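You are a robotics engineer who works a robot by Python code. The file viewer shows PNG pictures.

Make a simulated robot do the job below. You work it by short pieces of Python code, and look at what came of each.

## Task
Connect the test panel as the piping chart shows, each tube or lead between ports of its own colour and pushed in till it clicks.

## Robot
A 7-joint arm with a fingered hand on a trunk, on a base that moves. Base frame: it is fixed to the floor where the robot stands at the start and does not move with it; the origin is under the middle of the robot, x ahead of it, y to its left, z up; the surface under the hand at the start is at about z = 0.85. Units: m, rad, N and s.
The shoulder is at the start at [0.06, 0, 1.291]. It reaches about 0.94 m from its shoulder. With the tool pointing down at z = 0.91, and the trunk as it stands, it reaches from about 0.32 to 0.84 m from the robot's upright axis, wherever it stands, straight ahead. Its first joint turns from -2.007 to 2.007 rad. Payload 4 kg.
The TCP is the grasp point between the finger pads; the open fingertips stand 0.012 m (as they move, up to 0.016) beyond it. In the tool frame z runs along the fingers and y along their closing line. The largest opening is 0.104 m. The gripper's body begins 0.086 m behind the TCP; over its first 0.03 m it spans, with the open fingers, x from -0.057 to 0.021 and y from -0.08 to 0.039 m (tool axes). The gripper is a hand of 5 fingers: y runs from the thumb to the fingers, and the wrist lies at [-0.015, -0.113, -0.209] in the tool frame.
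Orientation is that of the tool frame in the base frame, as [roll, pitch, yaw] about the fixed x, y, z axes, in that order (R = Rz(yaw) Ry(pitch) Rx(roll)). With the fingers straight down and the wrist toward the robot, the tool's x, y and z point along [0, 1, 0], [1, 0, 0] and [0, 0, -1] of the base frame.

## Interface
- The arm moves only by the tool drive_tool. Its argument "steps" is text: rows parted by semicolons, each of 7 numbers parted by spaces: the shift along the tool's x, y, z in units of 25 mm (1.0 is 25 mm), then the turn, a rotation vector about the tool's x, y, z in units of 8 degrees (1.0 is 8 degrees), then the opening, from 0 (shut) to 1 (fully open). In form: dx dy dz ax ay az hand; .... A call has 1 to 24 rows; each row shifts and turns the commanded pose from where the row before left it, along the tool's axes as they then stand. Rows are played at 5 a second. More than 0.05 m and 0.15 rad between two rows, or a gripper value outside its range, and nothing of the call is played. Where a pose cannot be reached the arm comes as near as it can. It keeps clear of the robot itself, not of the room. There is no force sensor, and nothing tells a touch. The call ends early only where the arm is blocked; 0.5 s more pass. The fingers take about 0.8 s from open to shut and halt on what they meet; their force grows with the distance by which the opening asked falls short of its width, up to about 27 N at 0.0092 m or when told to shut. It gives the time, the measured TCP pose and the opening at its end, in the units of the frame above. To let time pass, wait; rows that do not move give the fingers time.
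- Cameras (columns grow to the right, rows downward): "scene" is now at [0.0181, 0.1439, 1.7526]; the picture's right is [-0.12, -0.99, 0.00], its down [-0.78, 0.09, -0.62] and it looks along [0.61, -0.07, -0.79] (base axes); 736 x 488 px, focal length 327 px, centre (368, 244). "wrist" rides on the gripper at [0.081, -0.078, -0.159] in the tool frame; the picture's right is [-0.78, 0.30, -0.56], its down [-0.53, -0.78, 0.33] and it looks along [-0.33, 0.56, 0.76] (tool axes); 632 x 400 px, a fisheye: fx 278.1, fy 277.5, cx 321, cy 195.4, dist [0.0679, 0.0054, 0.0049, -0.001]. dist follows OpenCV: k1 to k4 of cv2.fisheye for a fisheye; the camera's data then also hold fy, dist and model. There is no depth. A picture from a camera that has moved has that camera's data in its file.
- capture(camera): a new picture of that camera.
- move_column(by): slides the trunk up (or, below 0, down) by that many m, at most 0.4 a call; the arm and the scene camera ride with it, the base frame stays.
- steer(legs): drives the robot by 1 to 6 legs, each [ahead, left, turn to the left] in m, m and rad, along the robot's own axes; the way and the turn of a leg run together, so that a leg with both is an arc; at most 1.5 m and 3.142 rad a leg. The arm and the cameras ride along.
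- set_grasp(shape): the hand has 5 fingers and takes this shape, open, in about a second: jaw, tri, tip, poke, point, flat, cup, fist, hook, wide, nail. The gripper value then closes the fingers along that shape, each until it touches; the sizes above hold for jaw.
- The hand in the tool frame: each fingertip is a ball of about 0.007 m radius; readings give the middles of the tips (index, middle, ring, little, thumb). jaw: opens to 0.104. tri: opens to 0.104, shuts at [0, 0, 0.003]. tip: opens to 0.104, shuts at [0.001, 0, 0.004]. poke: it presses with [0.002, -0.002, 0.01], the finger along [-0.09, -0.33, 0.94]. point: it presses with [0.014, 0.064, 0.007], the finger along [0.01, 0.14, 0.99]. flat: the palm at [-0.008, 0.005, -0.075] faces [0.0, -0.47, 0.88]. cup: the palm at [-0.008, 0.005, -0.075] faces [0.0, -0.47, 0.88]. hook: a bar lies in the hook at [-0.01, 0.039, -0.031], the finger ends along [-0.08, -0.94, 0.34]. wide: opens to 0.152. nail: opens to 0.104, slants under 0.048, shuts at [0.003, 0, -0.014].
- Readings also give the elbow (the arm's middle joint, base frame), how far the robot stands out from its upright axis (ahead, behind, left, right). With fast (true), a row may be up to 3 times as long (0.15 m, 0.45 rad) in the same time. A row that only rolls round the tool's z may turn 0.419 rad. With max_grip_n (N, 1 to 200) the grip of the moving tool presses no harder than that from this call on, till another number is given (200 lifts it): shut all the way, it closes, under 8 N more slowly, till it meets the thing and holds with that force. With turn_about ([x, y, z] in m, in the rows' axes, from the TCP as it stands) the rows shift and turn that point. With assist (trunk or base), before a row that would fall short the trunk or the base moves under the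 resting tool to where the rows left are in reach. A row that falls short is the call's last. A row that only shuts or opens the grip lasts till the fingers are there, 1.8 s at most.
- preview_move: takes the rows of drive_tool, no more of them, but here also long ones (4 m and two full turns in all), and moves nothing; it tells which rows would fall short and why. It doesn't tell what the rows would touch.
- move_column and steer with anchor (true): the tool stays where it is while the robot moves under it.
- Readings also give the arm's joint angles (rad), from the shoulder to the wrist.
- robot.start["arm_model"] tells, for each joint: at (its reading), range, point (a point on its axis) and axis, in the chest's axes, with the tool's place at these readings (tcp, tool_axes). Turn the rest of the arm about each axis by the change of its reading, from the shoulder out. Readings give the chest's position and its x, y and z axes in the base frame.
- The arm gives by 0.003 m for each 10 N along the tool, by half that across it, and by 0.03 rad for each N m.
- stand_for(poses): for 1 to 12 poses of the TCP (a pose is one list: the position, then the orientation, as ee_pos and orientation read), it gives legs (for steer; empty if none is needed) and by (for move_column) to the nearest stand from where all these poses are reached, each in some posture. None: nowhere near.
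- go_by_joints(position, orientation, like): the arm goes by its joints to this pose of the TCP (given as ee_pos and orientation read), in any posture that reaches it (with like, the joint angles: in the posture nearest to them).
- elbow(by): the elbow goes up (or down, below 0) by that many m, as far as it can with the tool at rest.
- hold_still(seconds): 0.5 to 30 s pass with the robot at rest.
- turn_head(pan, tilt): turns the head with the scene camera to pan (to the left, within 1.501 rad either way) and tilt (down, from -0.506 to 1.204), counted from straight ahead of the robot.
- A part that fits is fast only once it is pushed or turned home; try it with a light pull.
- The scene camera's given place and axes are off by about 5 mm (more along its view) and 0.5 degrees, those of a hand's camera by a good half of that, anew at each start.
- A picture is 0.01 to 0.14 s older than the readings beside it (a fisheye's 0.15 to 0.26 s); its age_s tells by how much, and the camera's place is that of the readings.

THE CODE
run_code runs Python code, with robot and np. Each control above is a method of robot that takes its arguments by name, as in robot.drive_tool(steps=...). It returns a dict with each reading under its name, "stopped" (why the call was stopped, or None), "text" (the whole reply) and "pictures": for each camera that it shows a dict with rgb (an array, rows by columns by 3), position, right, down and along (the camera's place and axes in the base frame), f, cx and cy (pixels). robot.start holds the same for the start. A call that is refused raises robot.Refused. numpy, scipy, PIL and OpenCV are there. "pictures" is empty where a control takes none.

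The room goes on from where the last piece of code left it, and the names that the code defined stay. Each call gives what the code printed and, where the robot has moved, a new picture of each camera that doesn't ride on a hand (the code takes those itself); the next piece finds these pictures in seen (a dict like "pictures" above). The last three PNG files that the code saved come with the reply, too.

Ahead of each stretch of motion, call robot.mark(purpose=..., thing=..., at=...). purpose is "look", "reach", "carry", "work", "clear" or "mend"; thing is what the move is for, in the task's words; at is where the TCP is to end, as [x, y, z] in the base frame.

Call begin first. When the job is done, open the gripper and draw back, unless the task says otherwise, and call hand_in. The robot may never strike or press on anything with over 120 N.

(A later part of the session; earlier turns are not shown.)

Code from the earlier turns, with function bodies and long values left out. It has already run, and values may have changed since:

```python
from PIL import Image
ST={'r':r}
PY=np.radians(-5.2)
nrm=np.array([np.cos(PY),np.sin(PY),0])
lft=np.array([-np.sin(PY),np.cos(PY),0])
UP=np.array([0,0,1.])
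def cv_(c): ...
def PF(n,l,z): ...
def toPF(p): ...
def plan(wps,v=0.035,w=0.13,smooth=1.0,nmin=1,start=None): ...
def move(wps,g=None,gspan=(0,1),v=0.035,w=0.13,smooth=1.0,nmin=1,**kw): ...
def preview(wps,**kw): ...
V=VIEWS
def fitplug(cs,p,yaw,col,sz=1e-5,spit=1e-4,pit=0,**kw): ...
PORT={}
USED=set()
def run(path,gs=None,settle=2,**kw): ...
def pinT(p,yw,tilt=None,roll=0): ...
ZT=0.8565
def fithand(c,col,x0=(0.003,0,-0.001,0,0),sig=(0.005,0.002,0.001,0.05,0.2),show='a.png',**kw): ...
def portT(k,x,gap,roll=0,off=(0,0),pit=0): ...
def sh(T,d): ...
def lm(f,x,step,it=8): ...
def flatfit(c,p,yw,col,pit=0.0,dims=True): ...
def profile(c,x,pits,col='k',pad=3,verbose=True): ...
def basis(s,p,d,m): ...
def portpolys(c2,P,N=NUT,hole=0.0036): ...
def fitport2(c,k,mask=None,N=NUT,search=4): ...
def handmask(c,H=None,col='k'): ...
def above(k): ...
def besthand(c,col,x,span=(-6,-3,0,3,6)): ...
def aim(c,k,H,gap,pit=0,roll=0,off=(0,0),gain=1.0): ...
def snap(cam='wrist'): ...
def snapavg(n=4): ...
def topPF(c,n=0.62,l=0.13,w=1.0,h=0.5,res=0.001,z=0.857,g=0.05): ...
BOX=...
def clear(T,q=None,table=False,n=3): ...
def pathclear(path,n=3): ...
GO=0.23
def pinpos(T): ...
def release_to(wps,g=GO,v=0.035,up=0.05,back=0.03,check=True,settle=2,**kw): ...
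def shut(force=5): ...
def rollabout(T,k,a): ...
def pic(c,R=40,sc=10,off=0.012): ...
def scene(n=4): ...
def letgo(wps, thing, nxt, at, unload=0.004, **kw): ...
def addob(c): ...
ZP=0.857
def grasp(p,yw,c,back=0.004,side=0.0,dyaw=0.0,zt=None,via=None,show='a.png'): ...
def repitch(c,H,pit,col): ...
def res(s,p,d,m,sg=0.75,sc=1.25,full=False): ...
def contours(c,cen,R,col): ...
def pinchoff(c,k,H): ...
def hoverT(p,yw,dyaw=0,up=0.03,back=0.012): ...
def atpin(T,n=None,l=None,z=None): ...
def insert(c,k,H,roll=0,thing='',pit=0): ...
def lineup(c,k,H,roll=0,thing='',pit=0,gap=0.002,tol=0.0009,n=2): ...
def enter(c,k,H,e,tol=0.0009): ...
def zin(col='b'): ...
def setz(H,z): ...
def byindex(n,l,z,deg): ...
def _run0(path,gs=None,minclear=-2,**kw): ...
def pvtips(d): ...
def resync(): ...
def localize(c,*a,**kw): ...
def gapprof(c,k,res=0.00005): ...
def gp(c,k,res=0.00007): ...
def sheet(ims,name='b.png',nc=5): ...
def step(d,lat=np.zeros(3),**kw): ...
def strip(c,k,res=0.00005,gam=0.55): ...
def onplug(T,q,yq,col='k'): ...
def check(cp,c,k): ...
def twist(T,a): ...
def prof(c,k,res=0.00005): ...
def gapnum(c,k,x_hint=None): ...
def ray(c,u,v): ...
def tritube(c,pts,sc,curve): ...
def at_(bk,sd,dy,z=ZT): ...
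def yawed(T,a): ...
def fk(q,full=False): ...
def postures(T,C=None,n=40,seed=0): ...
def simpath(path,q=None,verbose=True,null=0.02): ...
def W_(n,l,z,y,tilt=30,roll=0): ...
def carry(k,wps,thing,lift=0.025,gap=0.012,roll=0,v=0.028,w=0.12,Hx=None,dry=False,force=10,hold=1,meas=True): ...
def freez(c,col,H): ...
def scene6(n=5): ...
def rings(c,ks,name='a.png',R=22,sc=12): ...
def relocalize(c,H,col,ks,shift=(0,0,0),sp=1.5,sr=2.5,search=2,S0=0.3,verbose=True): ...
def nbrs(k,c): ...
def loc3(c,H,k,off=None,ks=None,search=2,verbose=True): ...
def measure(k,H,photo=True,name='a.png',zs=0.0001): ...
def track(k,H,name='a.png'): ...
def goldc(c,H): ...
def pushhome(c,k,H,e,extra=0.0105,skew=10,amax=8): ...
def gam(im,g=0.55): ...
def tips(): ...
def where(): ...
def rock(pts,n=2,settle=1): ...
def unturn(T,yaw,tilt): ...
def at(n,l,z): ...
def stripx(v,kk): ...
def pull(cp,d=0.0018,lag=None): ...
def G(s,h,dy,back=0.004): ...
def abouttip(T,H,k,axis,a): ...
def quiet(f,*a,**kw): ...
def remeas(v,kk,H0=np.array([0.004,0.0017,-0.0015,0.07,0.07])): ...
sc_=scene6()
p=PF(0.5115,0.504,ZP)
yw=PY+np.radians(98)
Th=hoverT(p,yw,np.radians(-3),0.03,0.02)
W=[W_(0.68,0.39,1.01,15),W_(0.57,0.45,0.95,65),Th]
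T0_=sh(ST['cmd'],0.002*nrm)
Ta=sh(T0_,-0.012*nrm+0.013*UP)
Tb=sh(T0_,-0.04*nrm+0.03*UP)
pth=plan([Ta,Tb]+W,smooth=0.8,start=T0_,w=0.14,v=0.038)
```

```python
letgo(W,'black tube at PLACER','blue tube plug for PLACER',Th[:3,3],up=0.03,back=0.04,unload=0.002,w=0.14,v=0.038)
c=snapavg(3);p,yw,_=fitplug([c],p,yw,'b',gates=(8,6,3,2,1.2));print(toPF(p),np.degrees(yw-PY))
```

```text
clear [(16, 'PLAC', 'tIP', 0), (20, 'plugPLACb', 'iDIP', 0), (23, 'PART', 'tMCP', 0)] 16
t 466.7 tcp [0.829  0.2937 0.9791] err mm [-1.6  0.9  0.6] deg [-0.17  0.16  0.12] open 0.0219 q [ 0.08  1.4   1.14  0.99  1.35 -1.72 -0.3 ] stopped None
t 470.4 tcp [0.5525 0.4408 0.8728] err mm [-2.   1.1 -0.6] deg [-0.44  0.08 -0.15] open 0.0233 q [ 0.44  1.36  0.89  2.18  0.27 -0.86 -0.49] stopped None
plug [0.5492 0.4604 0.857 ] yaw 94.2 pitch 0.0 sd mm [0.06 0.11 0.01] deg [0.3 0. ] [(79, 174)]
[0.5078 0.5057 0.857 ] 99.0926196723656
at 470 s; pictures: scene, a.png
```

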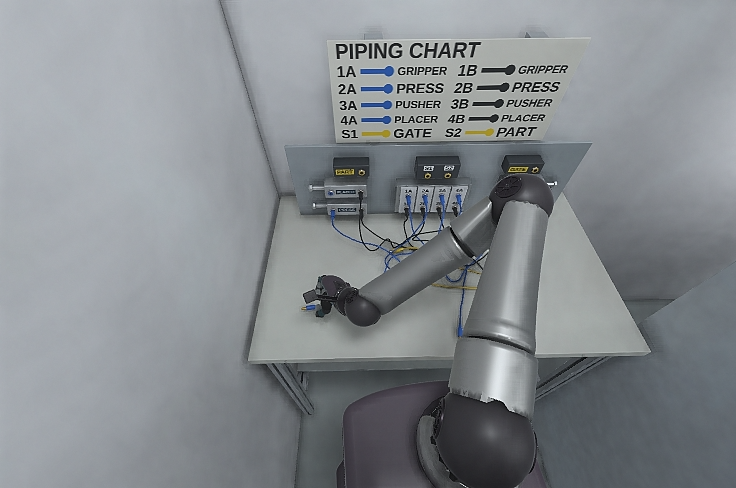

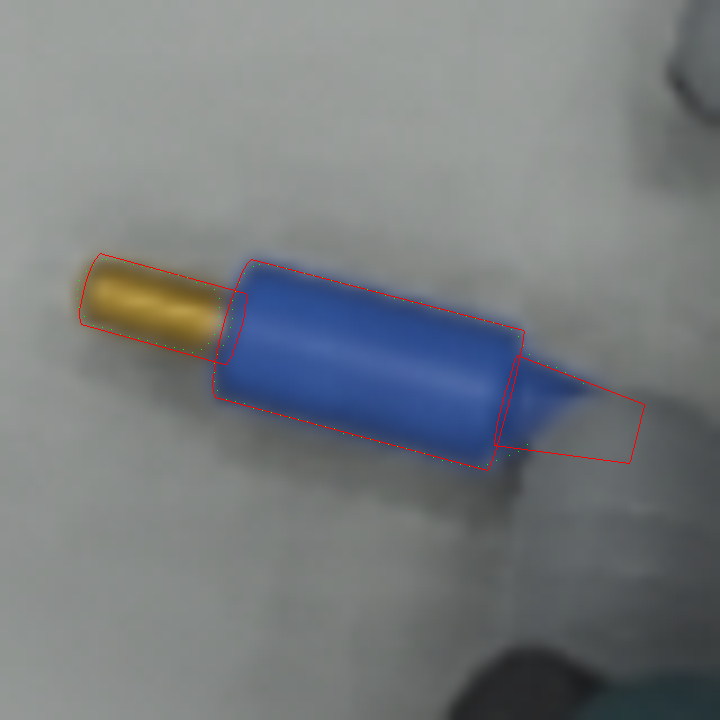

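```python
robot.mark(purpose='reach',thing='blue tube plug for PLACER',at=pinT(p,yw)[:3,3].tolist())
Tg,c1=grasp(p,yw,c,dyaw=np.radians(-3),side=0.001,zt=ZT-0.0015,show='b.png')
sc_=scene6();topPF(sc_,n=0.63,l=0.19,w=0.9,h=0.54,res=0.00056).save('a.png')
```

```text
clear [(131, 'wall', 'iDIP', 3), (140, 'wall', 'cam', 1), (204, 'plugPRESa', 'iPIP', 0)]
t 472.0 tcp [0.5502 0.4614 0.8431] err mm [-0.7  0.9  1.2] deg [-0.32  0.07 -0.21] open 0.024 q [ 0.38  1.46  0.87  2.12  0.22 -0.9  -0.5 ] stopped None
pinch z 0.8563 [0.0027, 0.0193, -0.0142] [0.0019, -0.0193, -0.0156]
at 472 s; pictures: scene, b.png, a.png
```

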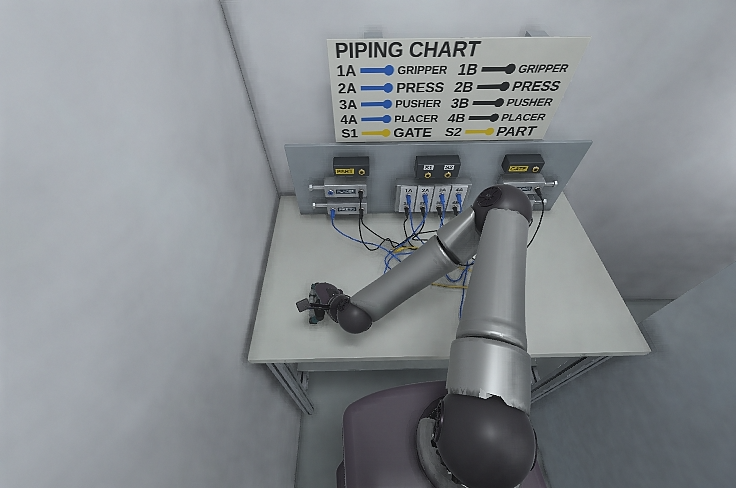

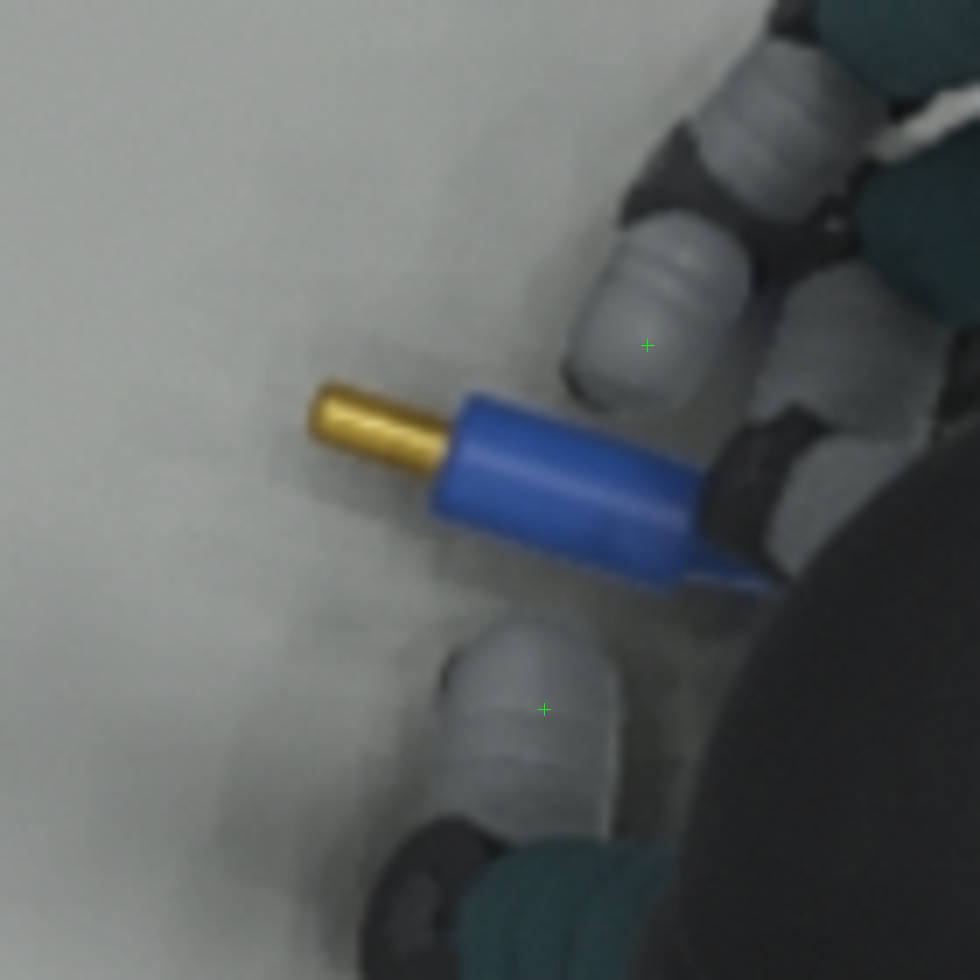

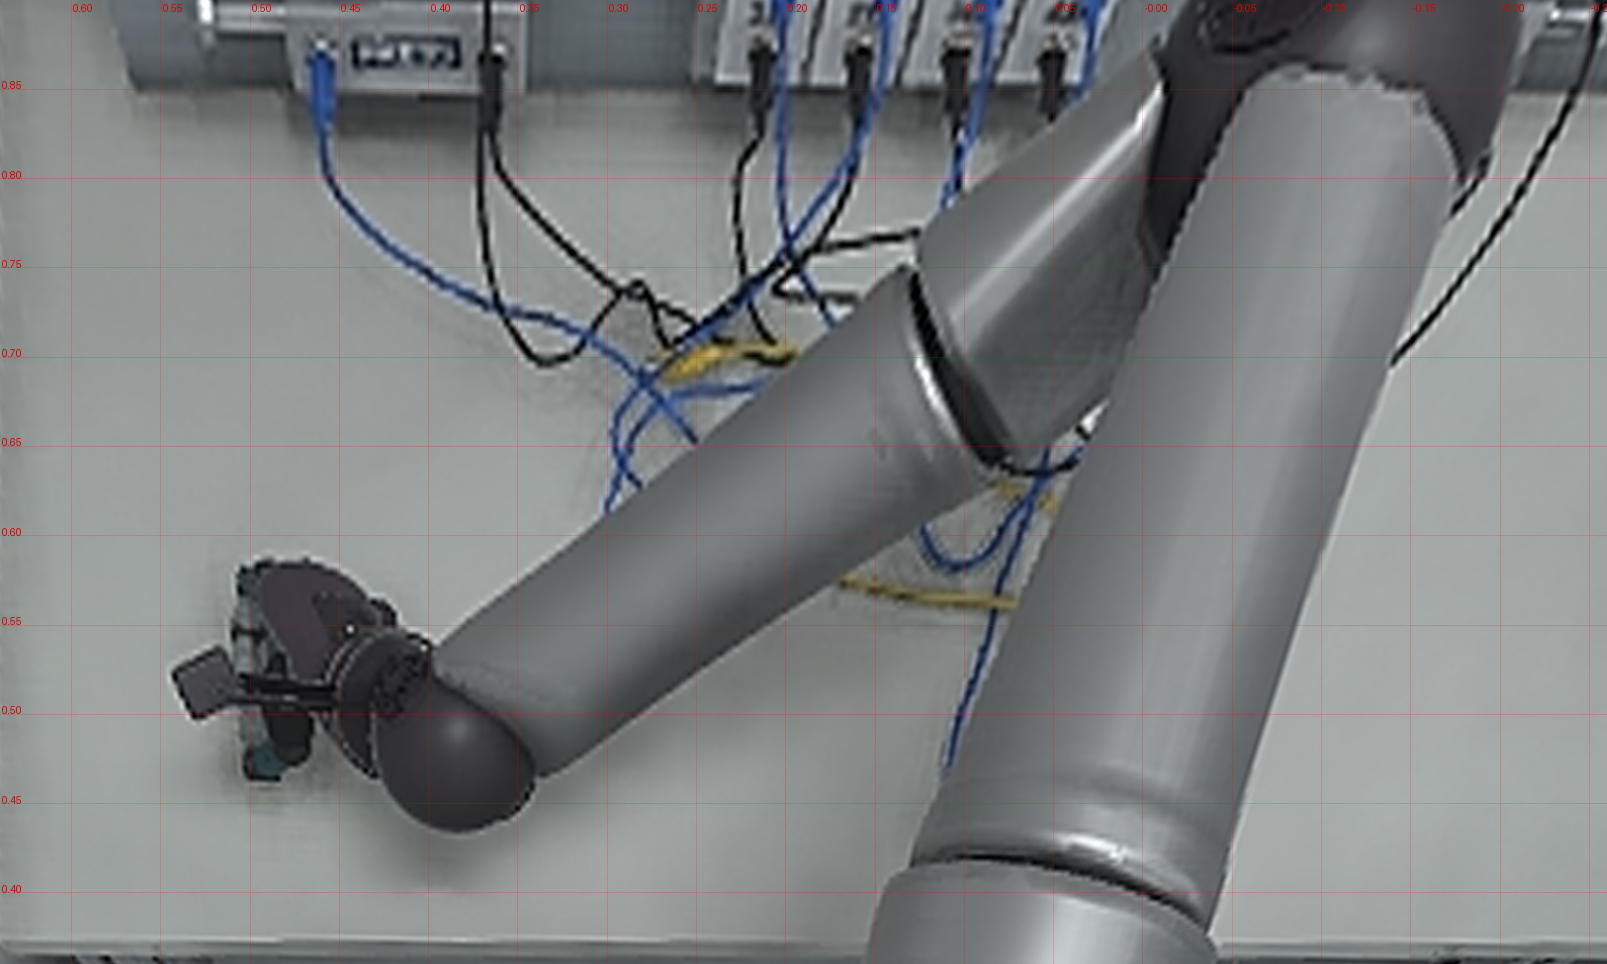

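```python
T1=Tg;run([T1,T1],[GO,0.0],settle=0,max_grip_n=5)
k='PLACa';H=np.array([0.004,0.0017,-0.0014,np.radians(4),np.radians(5)])
for r_ in (-10,-5,0,5,10):print(r_,clear(portT(k,H,-0.016,roll=np.radians(r_)),n=4))
c=snapavg(3);x=fithand(c,'b',x0=H,sig=(0.005,0.003,0.0001,0.2,0.15),show='a.png',gates=(6,3,2,1.2))
```

```text
t 473.0 tcp [0.5502 0.4614 0.8431] err mm [-0.7  0.9  1.2] deg [-0.32  0.07 -0.27] open 0.0117 q [ 0.38  1.46  0.87  2.12  0.22 -0.9  -0.5 ] stopped None
-10 [(-11, 'wall', 'w3'), (13, 'PLAC', 'iDIP'), (26, 'rodL', 'tIP'), (27, 'PART', 'iMCP')]
-5 [(2, 'wall', 'w3'), (13, 'PLAC', 'tIP'), (26, 'rodL', 'tIP'), (27, 'PART', 'iMCP')]
0 [(13, 'PLAC', 'tIP'), (17, 'wall', 'w3'), (26, 'rodL', 'tIP'), (27, 'PART', 'iMCP')]
5 [(12, 'PLAC', 'tIP'), (24, 'plugPLACb', 'iPIP'), (26, 'rodL', 'tIP'), (28, 'PART', 'iMCP')]
10 [(12, 'PLAC', 'tIP'), (21, 'plugPLACb', 'iPIP'), (26, 'rodL', 'tIP'), (28, 'PART', 'p1')]
in hand mm [ 3.8 -1.3 -1.4] yaw,pitch [3.3 4.9] sd [0.2 0.1 0.1] [1.1 2.3] tip [27.6  0.1  0.7] [(99, 196)] tips [[0.6, -10.8, -0.0], [-0.1, 14.0, 1.7]]
at 473 s; pictures: scene, a.png
```

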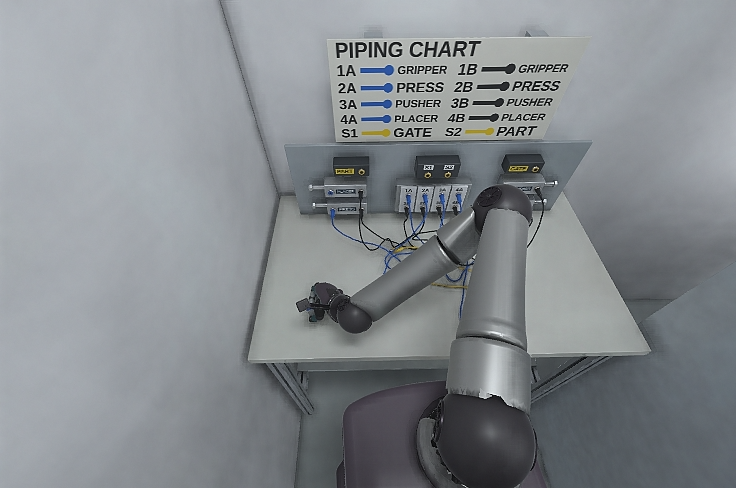

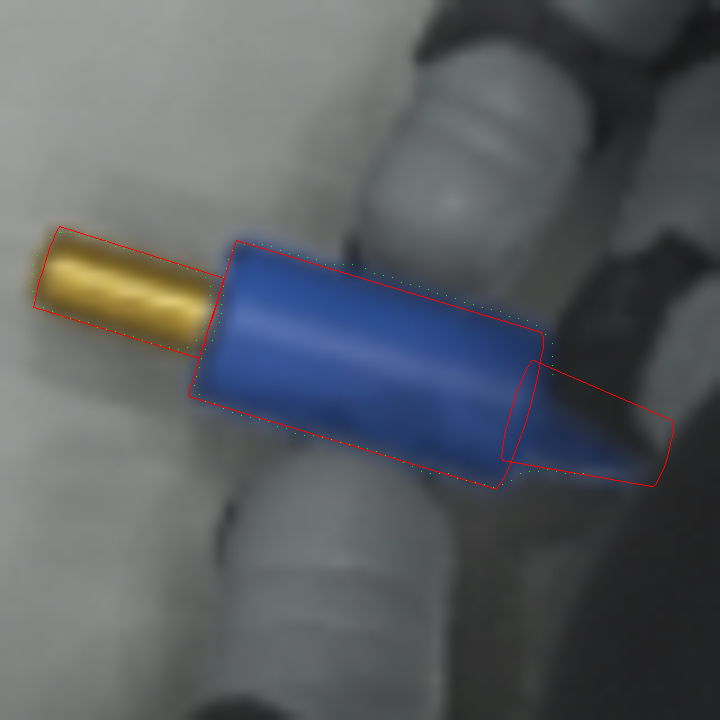

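```python
ROLL=np.radians(8);ST.pop('seenoff',None)
wps=[(W_(0,0,0,70,roll=2),0.575,0.475,0.93),(W_(0,0,0,25,roll=6),0.68,0.45,0.98)]
pth=carry(k,wps,'blue tube plug to PLACER blue port',lift=0.025,Hx=H,roll=ROLL,w=0.13,force=11,hold=2,dry=True)
qs=simpath(pth)
```

```text
end clear [(12, 'PLAC', 'tIP'), (22, 'plugPLACb', 'iPIP'), (26, 'rodL', 'tIP')]
[(27, 'plugPLACb', 'iPIP', 18), (38, 'PLAC', 'tIP', 18), (42, 'wall', 'w3', 17)] 19
every row is in reach

[0.51  0.501 0.859] [ 0.28  1.34  0.76  2.12  0.18 -0.85 -0.3 ] dq 0.20 err 0.0000 [(131, 'wall', 'iDIP')]
[0.51  0.501 0.868] [ 0.2   1.24  0.69  2.13  0.16 -0.82 -0.16] dq 0.14 err 0.0000 [(131, 'wall', 'iDIP')]
[0.51  0.501 0.876] [ 0.14  1.17  0.64  2.14  0.15 -0.8  -0.06] dq 0.10 err 0.0000 [(131, 'wall', 'iDIP')]
[0.518 0.497 0.883] [ 0.08  1.11  0.59  2.15  0.19 -0.8   0.03] dq 0.09 err 0.0000 [(130, 'wall', 'cam')]
[0.534 0.491 0.896] [ 0.02  1.04  0.55  2.14  0.3  -0.8   0.11] dq 0.11 err 0.0000 [(127, 'wall', 'cam')]
[0.552 0.484 0.911] [-0.04  0.96  0.51  2.13  0.44 -0.77  0.18] dq 0.14 err 0.0000 [(124, 'wall', 'cam')]
[0.569 0.478 0.924] [-0.11  0.9   0.46  2.11  0.59 -0.74  0.21] dq 0.15 err 0.0000 [(122, 'wall', 'cam')]
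[0.586 0.472 0.935] [-0.18  0.85  0.4   2.07  0.75 -0.7   0.22] dq 0.16 err 0.0000 [(119, 'wall', 'cam')]
[0.603 0.468 0.943] [-0.24  0.82  0.34  2.02  0.93 -0.68  0.2 ] dq 0.18 err 0.0000 [(116, 'wall', 'cam')]
[0.62  0.464 0.951] [-0.29  0.81  0.3   1.96  1.12 -0.67  0.15] dq 0.19 err 0.0000 [(113, 'wall', 'cam')]
[0.636 0.46  0.959] [-0.32  0.81  0.28  1.9   1.31 -0.69  0.07] dq 0.19 err 0.0000 [(111, 'wall', 'cam')]
[0.653 0.456 0.967] [-0.31  0.82  0.3   1.82  1.49 -0.74 -0.01] dq 0.17 err 0.0000 [(99, 'plugPLACb', 'iPIP')]
[0.669 0.453 0.975] [-0.3   0.84  0.33  1.73  1.63 -0.82 -0.08] dq 0.14 err 0.0000 [(86, 'plugPLACb', 'iPIP')]
[0.686 0.451 0.981] [-0.27  0.87  0.37  1.63  1.75 -0.91 -0.13] dq 0.12 err 0.0000 [(75, 'plugPLACb', 'iPIP')]
[0.704 0.45  0.985] [-0.26  0.92  0.41  1.5   1.84 -1.02 -0.18] dq 0.13 err 0.0000 [(64, 'plugPLACb', 'iPIP')]
[0.721 0.451 0.988] [-0.25  0.99  0.44  1.36  1.92 -1.14 -0.22] dq 0.14 err 0.0000 [(53, 'plugPLACb', 'iPIP')]
[0.739 0.451 0.991] [-0.25  1.05  0.47  1.21  1.98 -1.25 -0.25] dq 0.16 err 0.0000 [(44, 'plugPLACb', 'iPIP')]
[0.757 0.451 0.992] [-0.25  1.12  0.5   1.05  2.   -1.35 -0.28] dq 0.15 err 0.0000 [(34, 'plugPLACb', 'iPIP')]
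[0.769 0.451 0.991] [-0.24  1.16  0.52  0.99  1.98 -1.37 -0.3 ] dq 0.06 err 0.0000 [(27, 'plugPLACb', 'iPIP')]
at 473 s; pictures: scene
```

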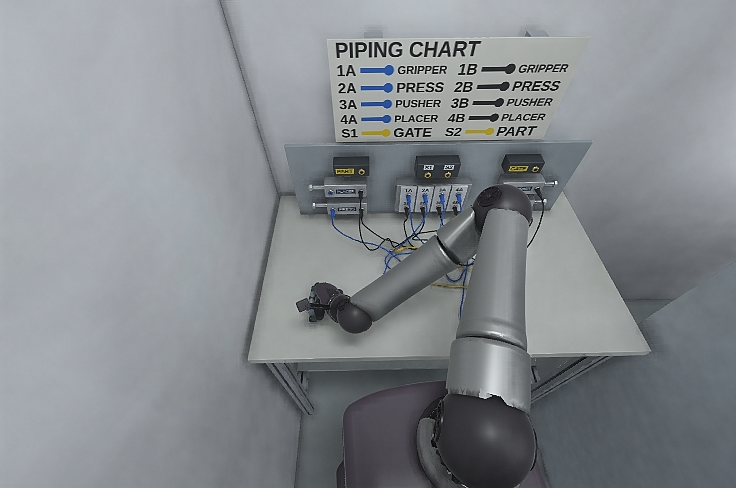

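```python
c,H,e=carry(k,wps,'blue tube plug to PLACER blue port',lift=0.025,Hx=H,roll=ROLL,w=0.13,force=11,hold=2);print(where())
```

```text
end clear [(12, 'PLAC', 'tIP'), (22, 'plugPLACb', 'iPIP'), (26, 'rodL', 'tIP')]
[(27, 'plugPLACb', 'iPIP', 18), (38, 'PLAC', 'tIP', 18), (42, 'wall', 'w3', 17)] 19
every row is in reach

t 478.2 tcp [0.8081 0.3847 0.978 ] err mm [-0.6  0.4  0.9] deg [-0.17 -0.15  0.  ] open 0.0061 q [-0.02  1.4   1.19  1.01  1.38 -1.7  -0.26] stopped None
in hand mm [ 3.9  1.1 -1.4] yaw,pitch [7.  3.5] sd [0.2 0.1 0.1] [0.9 2. ] tip [27.6  4.   0. ] [(100, 161)] tips [[1.6, -9.2, -0.1], [0.7, 12.5, 1.1]]
photo {-3: 91.0, 0: 36.0, 3: 0.0, 6: 23.0, 9: 54.0} -> mm [ 3.8  1.1 -1.4] yaw,pitch [7.5 3.3]
loc [ 0.2 -0.1  0.1  0.2  0.4  0. ] {'PLACa': ([0.0, -0.0], 0.38)}
tip rel. port (n,l,z) mm [-14.2   2.1  -0.1] dir yaw,pitch [ 3.7 -1.1] seen-cmd [-1.9  1.   0.4] [-0.14 -0.11 -0.  ]
('read', [-41.1, -1.2, 2.4], 'cmd', [-40.4, -1.6, 1.5], 'tips', [[1.6, -9.2, -0.1], [0.7, 12.5, 1.1]])
at 478 s; pictures: scene, a.png
```

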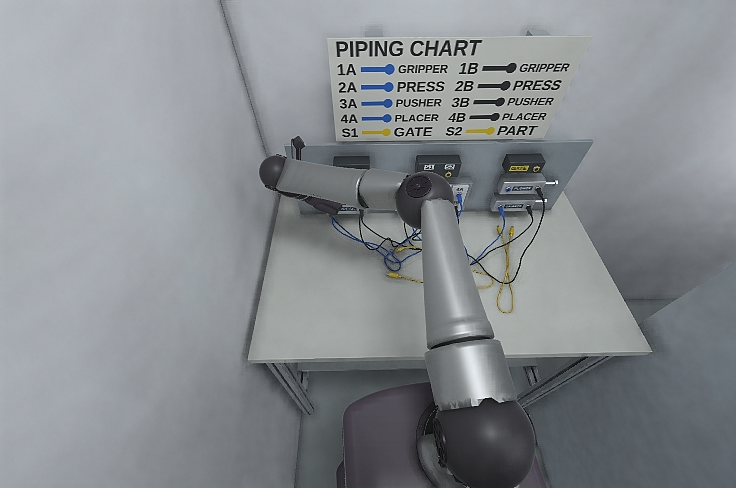

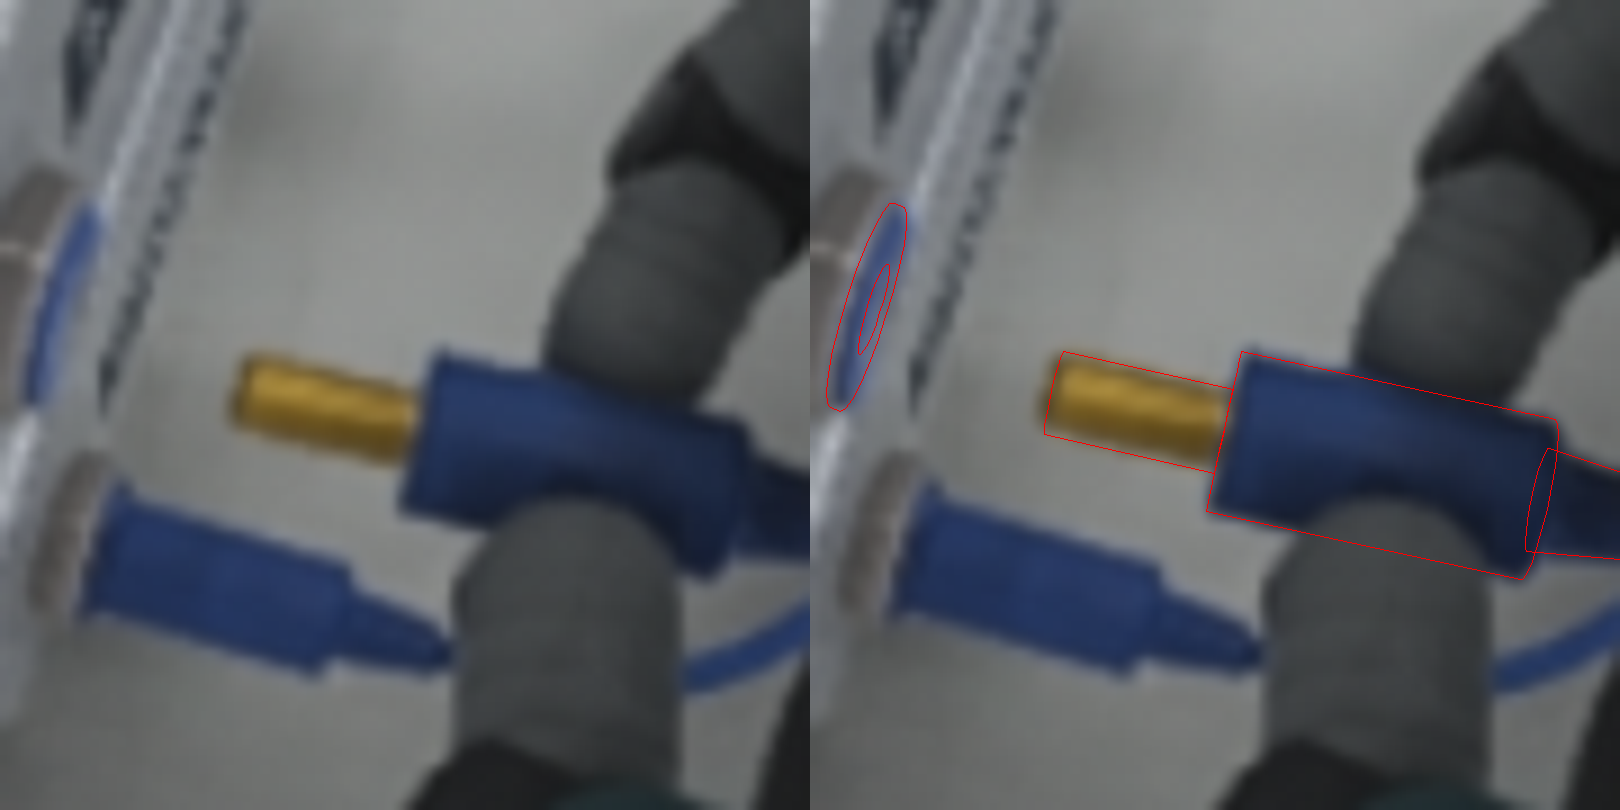

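```python
def los(c,k,z):
    v=toPF(cv_(c)['position'])-toPF(PORT[k]);return np.array([0,v[1]/v[2]*z,z])
def lineup2(c,k,H,roll,thing,pit,gap,bz):
    b=los(c,k,bz);T1=aim(c,k,H,gap,roll=roll,pit=pit,off=b[1:]);print('bias',np.round(b*1e3,1),'clear',clear(portT(k,H,-0.016,roll=roll,pit=pit)))
    robot.mark(purpose='work',thing=thing,at=sh(T1,0.014*nrm)[:3,3].tolist())
    move([T1],v=0.006,w=0.04)
    c,H,e=measure(k,H);print('less bias',np.round((e-b)*1e3,1),where());return c,H,e,b
c,H,e,b=lineup2(c,k,H,ROLL,'blue tube plug into PLACER blue port',np.radians(0.5),0.0003,0.0017)
```

```text
bias [0.  0.5 1.7] clear [(11, 'PLAC', 'tIP'), (24, 'plugPLACb', 'iPIP'), (24, 'rodL', 'tIP')]
t 479.5 tcp [0.8213 0.3832 0.977 ] err mm [ 0.3  0.  -1.2] deg [-0.22  0.06  0.09] open 0.0061 q [-0.06  1.41  1.18  0.92  1.37 -1.71 -0.24] stopped None
in hand mm [ 3.7  0.9 -1.5] yaw,pitch [6.6 3.6] sd [0.2 0.1 0.1] [1.5 3.3] tip [27.4  3.6  0. ] [(97, 156)] tips [[1.6, -9.2, -0.1], [0.7, 12.5, 1.1]]
photo {-2: 42.0, 1: 18.0, 4: 0.0, 7: 33.0, 10: 72.0} -> mm [ 3.9  1.1 -1.4] yaw,pitch [6.6 3.5]
loc [ 0.4  0.1  0.  -0.2  0.7 -0.1] {'PLACa': ([0.0, 0.0], 0.42)}
tip rel. port (n,l,z) mm [-1.6 -0.1  1. ] dir yaw,pitch [-1.   0.5] seen-cmd [-1.5  0.8 -0.2] [-0.15  0.07  0.01]
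less bias [-1.6 -0.7 -0.7] ('read', [-28.2, -1.3, 1.3], 'cmd', [-28.6, -1.4, 2.5], 'tips', [[1.6, -9.2, -0.1], [0.7, 12.5, 1.1]])
at 480 s; pictures: scene, a.png
```

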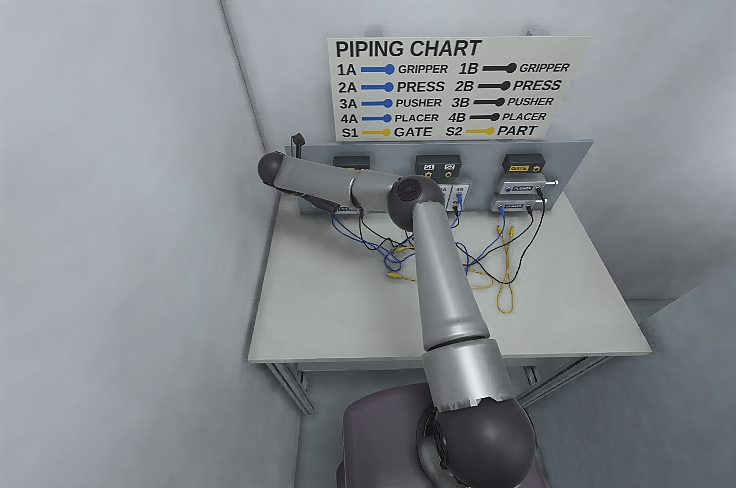

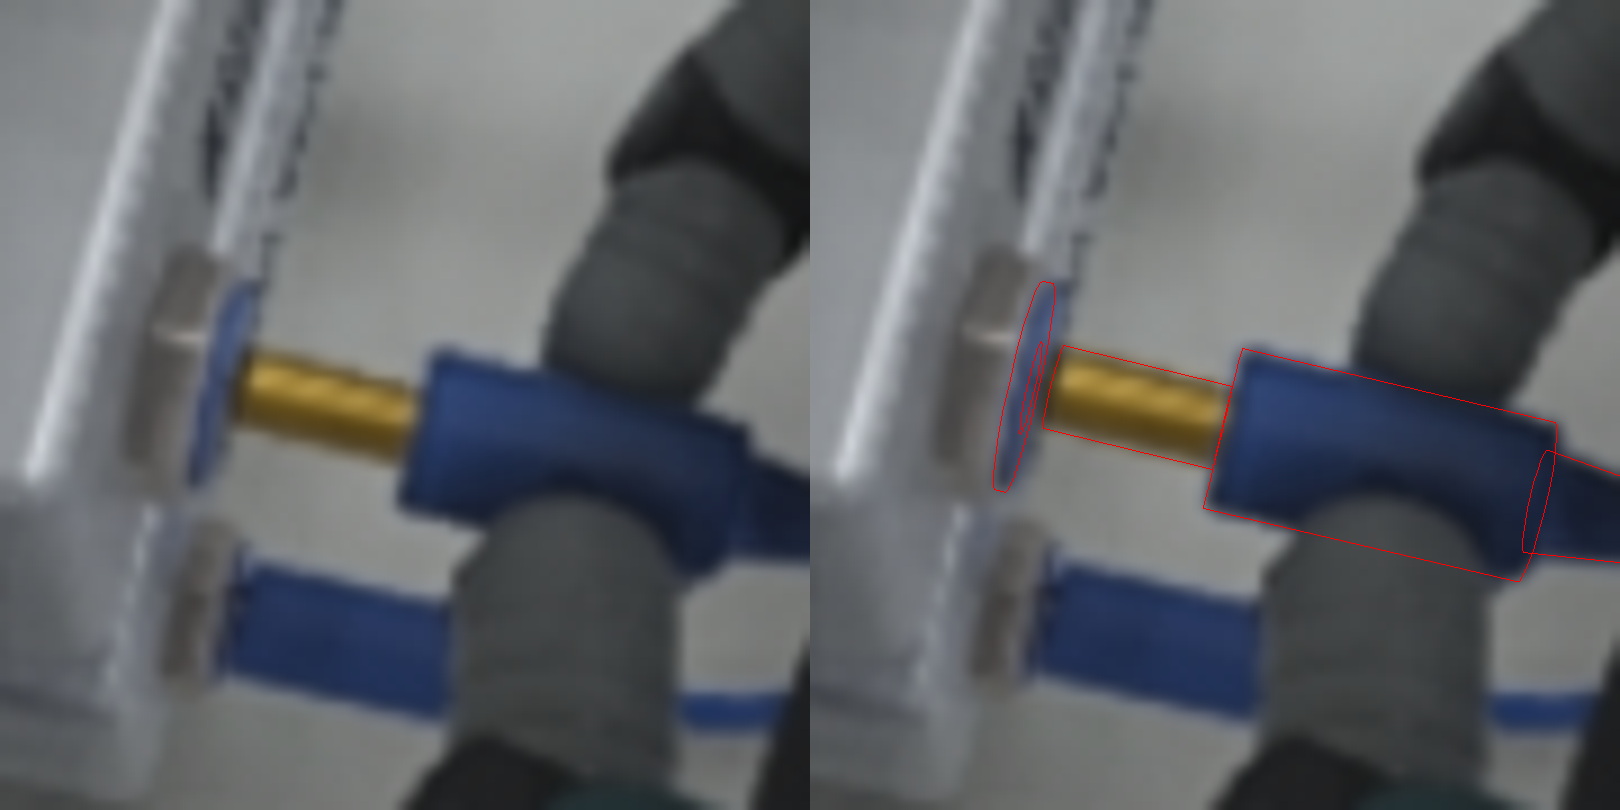

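```python
Ta=sh(ST['cmd'],0.0004*UP+0.0005*lft)
run([Ta]+plan([sh(Ta,0.0048*nrm)],v=0.002,start=Ta),minclear=-9)
c,H2,e=track(k,H);print(where())
```

```text
t 481.5 tcp [0.825  0.3827 0.9783] err mm [-0.8 -0.5 -0.3] deg [-0.22  0.06  0.09] open 0.006 q [-0.07  1.42  1.18  0.89  1.37 -1.7  -0.26] stopped None
in hand mm [ 3.2  0.6 -1.4] yaw,pitch [6.3 3.5] sd [0.1 0.1 0.1] [0.4 0.2] tip [26.9  3.3  0. ] [(57, 157)] tips [[2.9, -9.3, 0.4], [-0.2, 10.6, 1.4]]
loc [ 0.4  0.5 -0.  -0.8  0.7 -0.2] {'PLACa': ([0.0, 0.0], 0.36)}
tip rel. port (n,l,z) mm [1.8 0.  1.4] dir yaw,pitch [-1.2  0.5] seen-cmd [-1.9  0.9 -0.2] [-0.12  0.03 -0.  ]
('read', [-24.5, -1.4, 2.6], 'cmd', [-23.8, -0.9, 2.9], 'tips', [[2.9, -9.3, 0.4], [-0.2, 10.6, 1.4]])
at 481 s; pictures: scene, a.png
```

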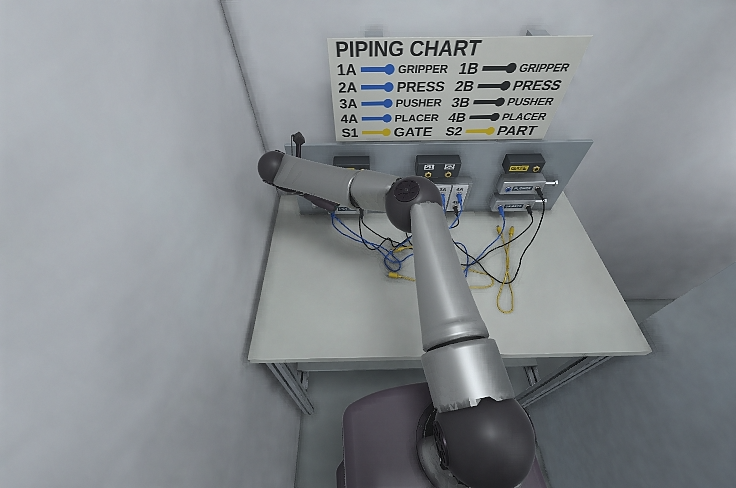

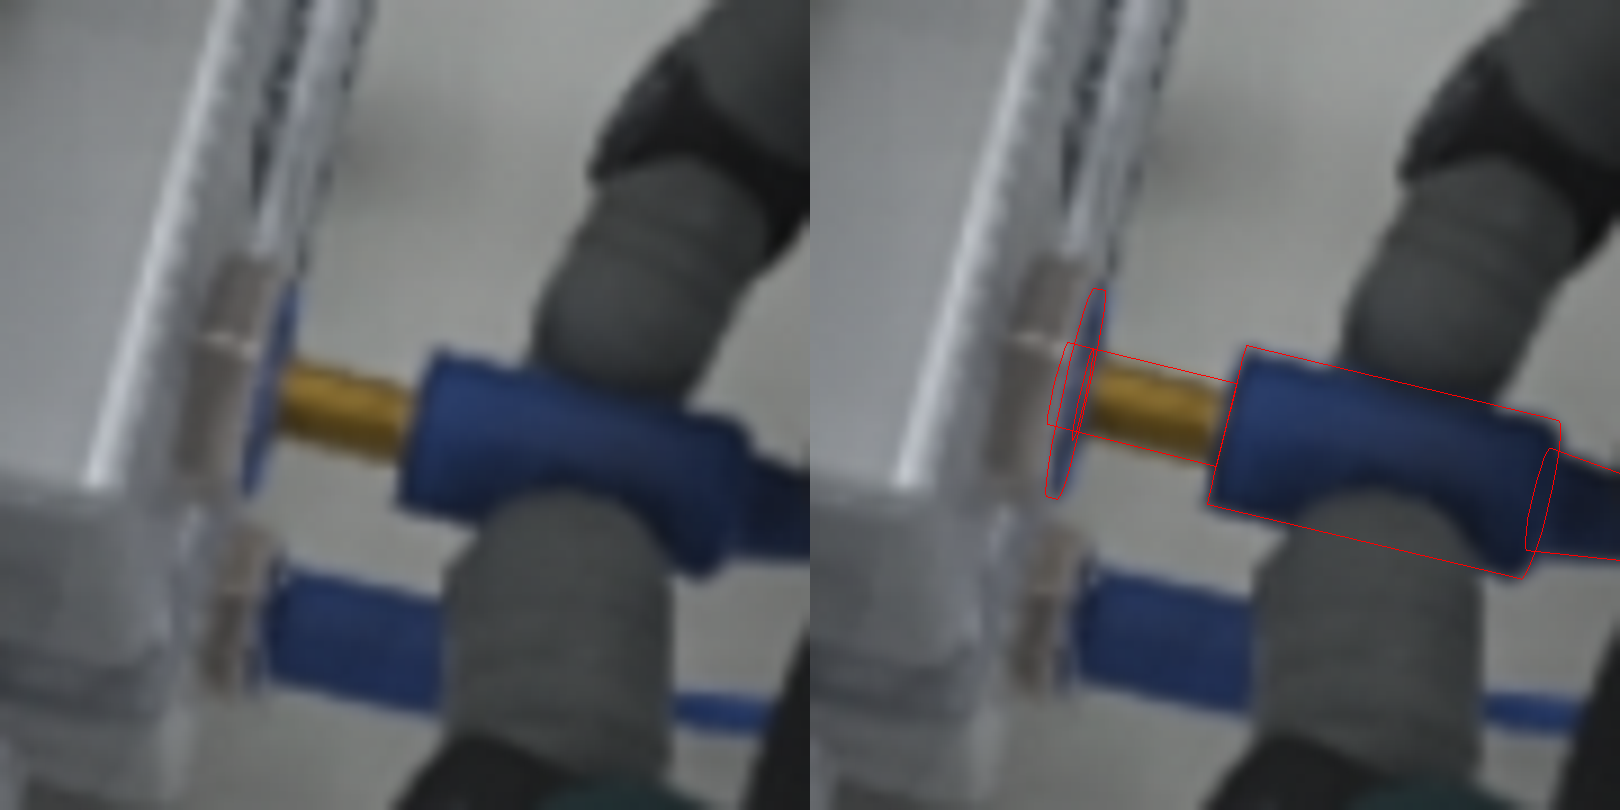

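```python
cp=pushhome(c,k,H2,e,extra=0.0105,skew=10,amax=2.3);print(where())
```

```text
pinch off [-2.   0.6  0.5] push 0.021057651841072025 turn -2.3000000000000003 off -0.00036425240564658
real clear [(9, 'PLAC', 'tIP'), (22, 'rodL', 'tIP'), (25, 'plugPLACb', 'iPIP')]
t 484.6 tcp [0.8386 0.3836 0.978 ] err mm [-8.2  2.3 -0.2] deg [-0.02  0.    0.08] open 0.0049 q [-0.13  1.44  1.17  0.75  1.37 -1.7  -0.3 ] stopped None
push lag 8.3
('read', [-11.0, 0.8, 2.3], 'cmd', [-2.7, -0.9, 2.5], 'tips', [[1.7, -9.6, -0.0], [-4.7, 10.8, -0.1]])
at 485 s; pictures: scene, b.png
```

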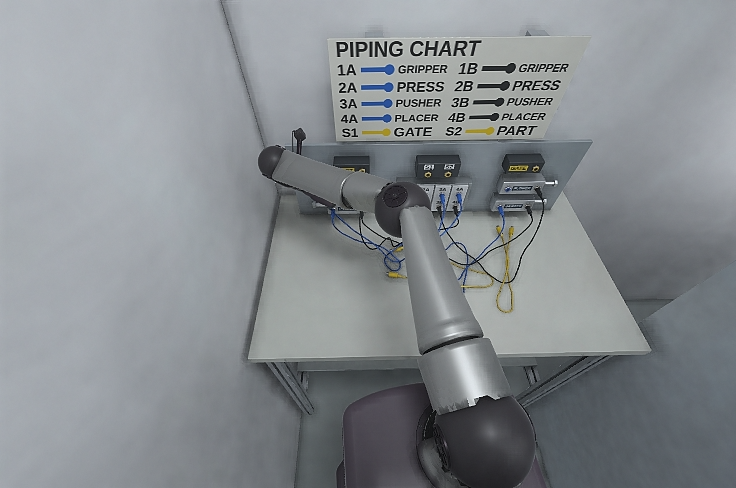

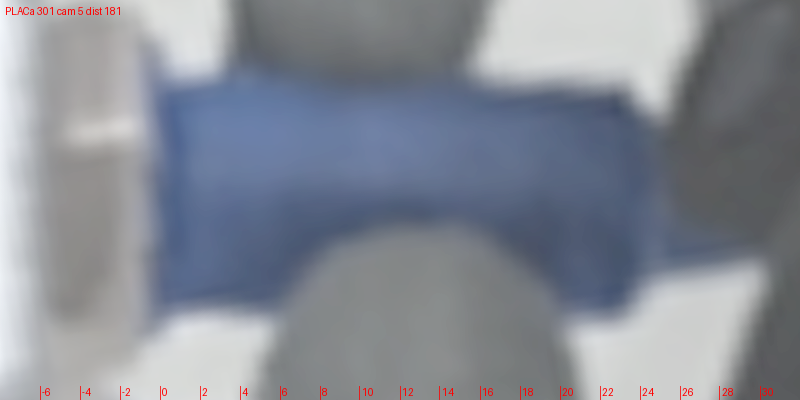

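```python
c=pull(cp,d=0.002,lag=0.007);print(where())
sc_=scene6();topPF(sc_,n=0.63,l=0.19,w=0.9,h=0.54,res=0.00056).save('a.png')
```

```text
t 485.9 tcp [0.8362 0.3827 0.9784] err mm [-0.2  1.   0.2] deg [-0.01 -0.12  0.17] open 0.0039 q [-0.11  1.44  1.17  0.79  1.37 -1.7  -0.28] stopped None
pull lag 0.1
('read', [-13.4, -0.4, 2.7], 'cmd', [-13.1, -1.4, 2.5], 'tips', [[2.2, -9.3, -0.4], [-3.3, 11.1, 1.2]])
at 486 s; pictures: scene, b.png, a.png
```

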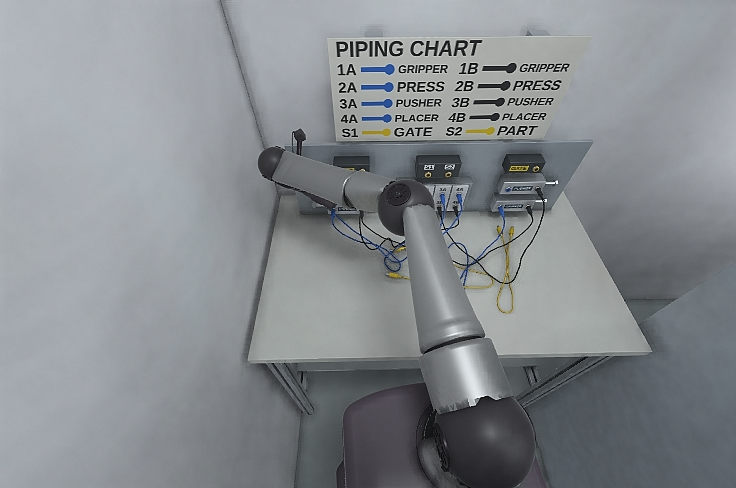

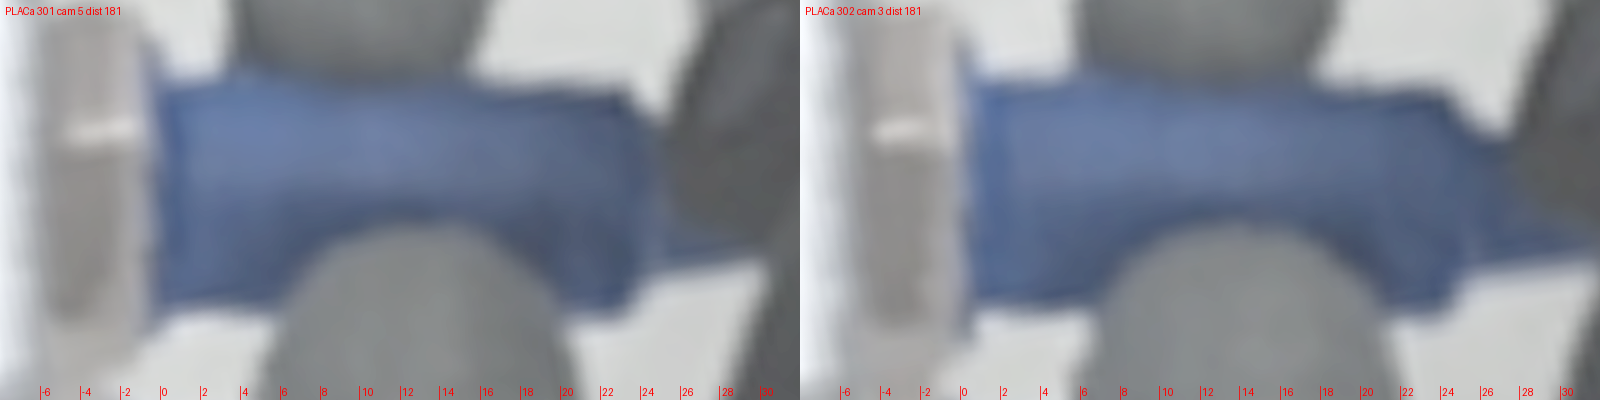

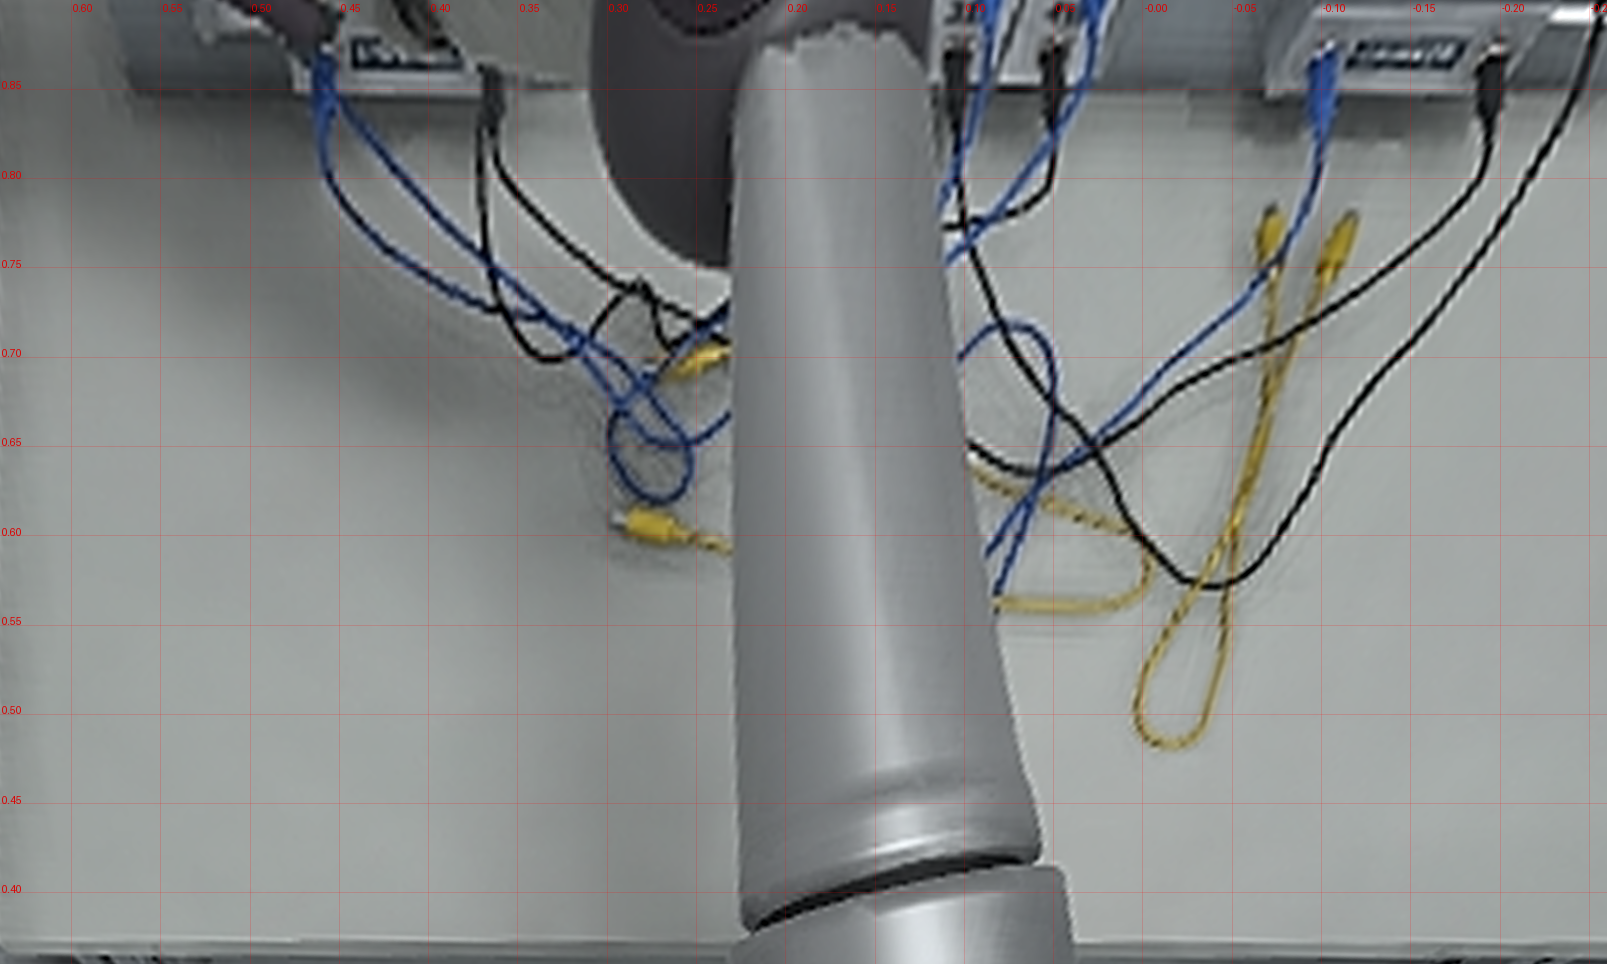

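```python
print(np.round(ST['seenoff']*1e3,1))
Image.fromarray(c['rgb']).resize((1264,800),Image.LANCZOS).save('a.png')
for v in V[-25:]:print(v['id'],v['cam'],np.round(toPF(v['position']),3))
```

```text
[0.  1.4 0.1]
283 wrist [0.821 0.435 1.16 ]
284 wrist [0.819 0.435 1.161]
285 scene [0.11  0.356 1.653]
286 scene [0.11  0.356 1.653]
287 scene [0.11  0.356 1.653]
288 scene [0.11  0.356 1.653]
289 scene [0.11  0.356 1.653]
290 wrist [0.437 0.473 1.052]
291 wrist [0.431 0.49  1.023]
292 scene [0.108 0.355 1.654]
293 scene [0.108 0.355 1.654]
294 scene [0.108 0.355 1.654]
295 scene [0.108 0.355 1.654]
296 scene [0.108 0.355 1.654]
297 wrist [0.431 0.49  1.023]
298 wrist [0.784 0.507 1.164]
299 wrist [0.796 0.507 1.165]
300 wrist [0.798 0.508 1.166]
301 wrist [0.816 0.506 1.166]
302 wrist [0.814 0.506 1.165]
303 scene [0.109 0.356 1.652]
304 scene [0.109 0.356 1.652]
305 scene [0.109 0.356 1.652]
306 scene [0.109 0.356 1.652]
307 scene [0.109 0.356 1.652]
at 486 s; pictures: a.png
```

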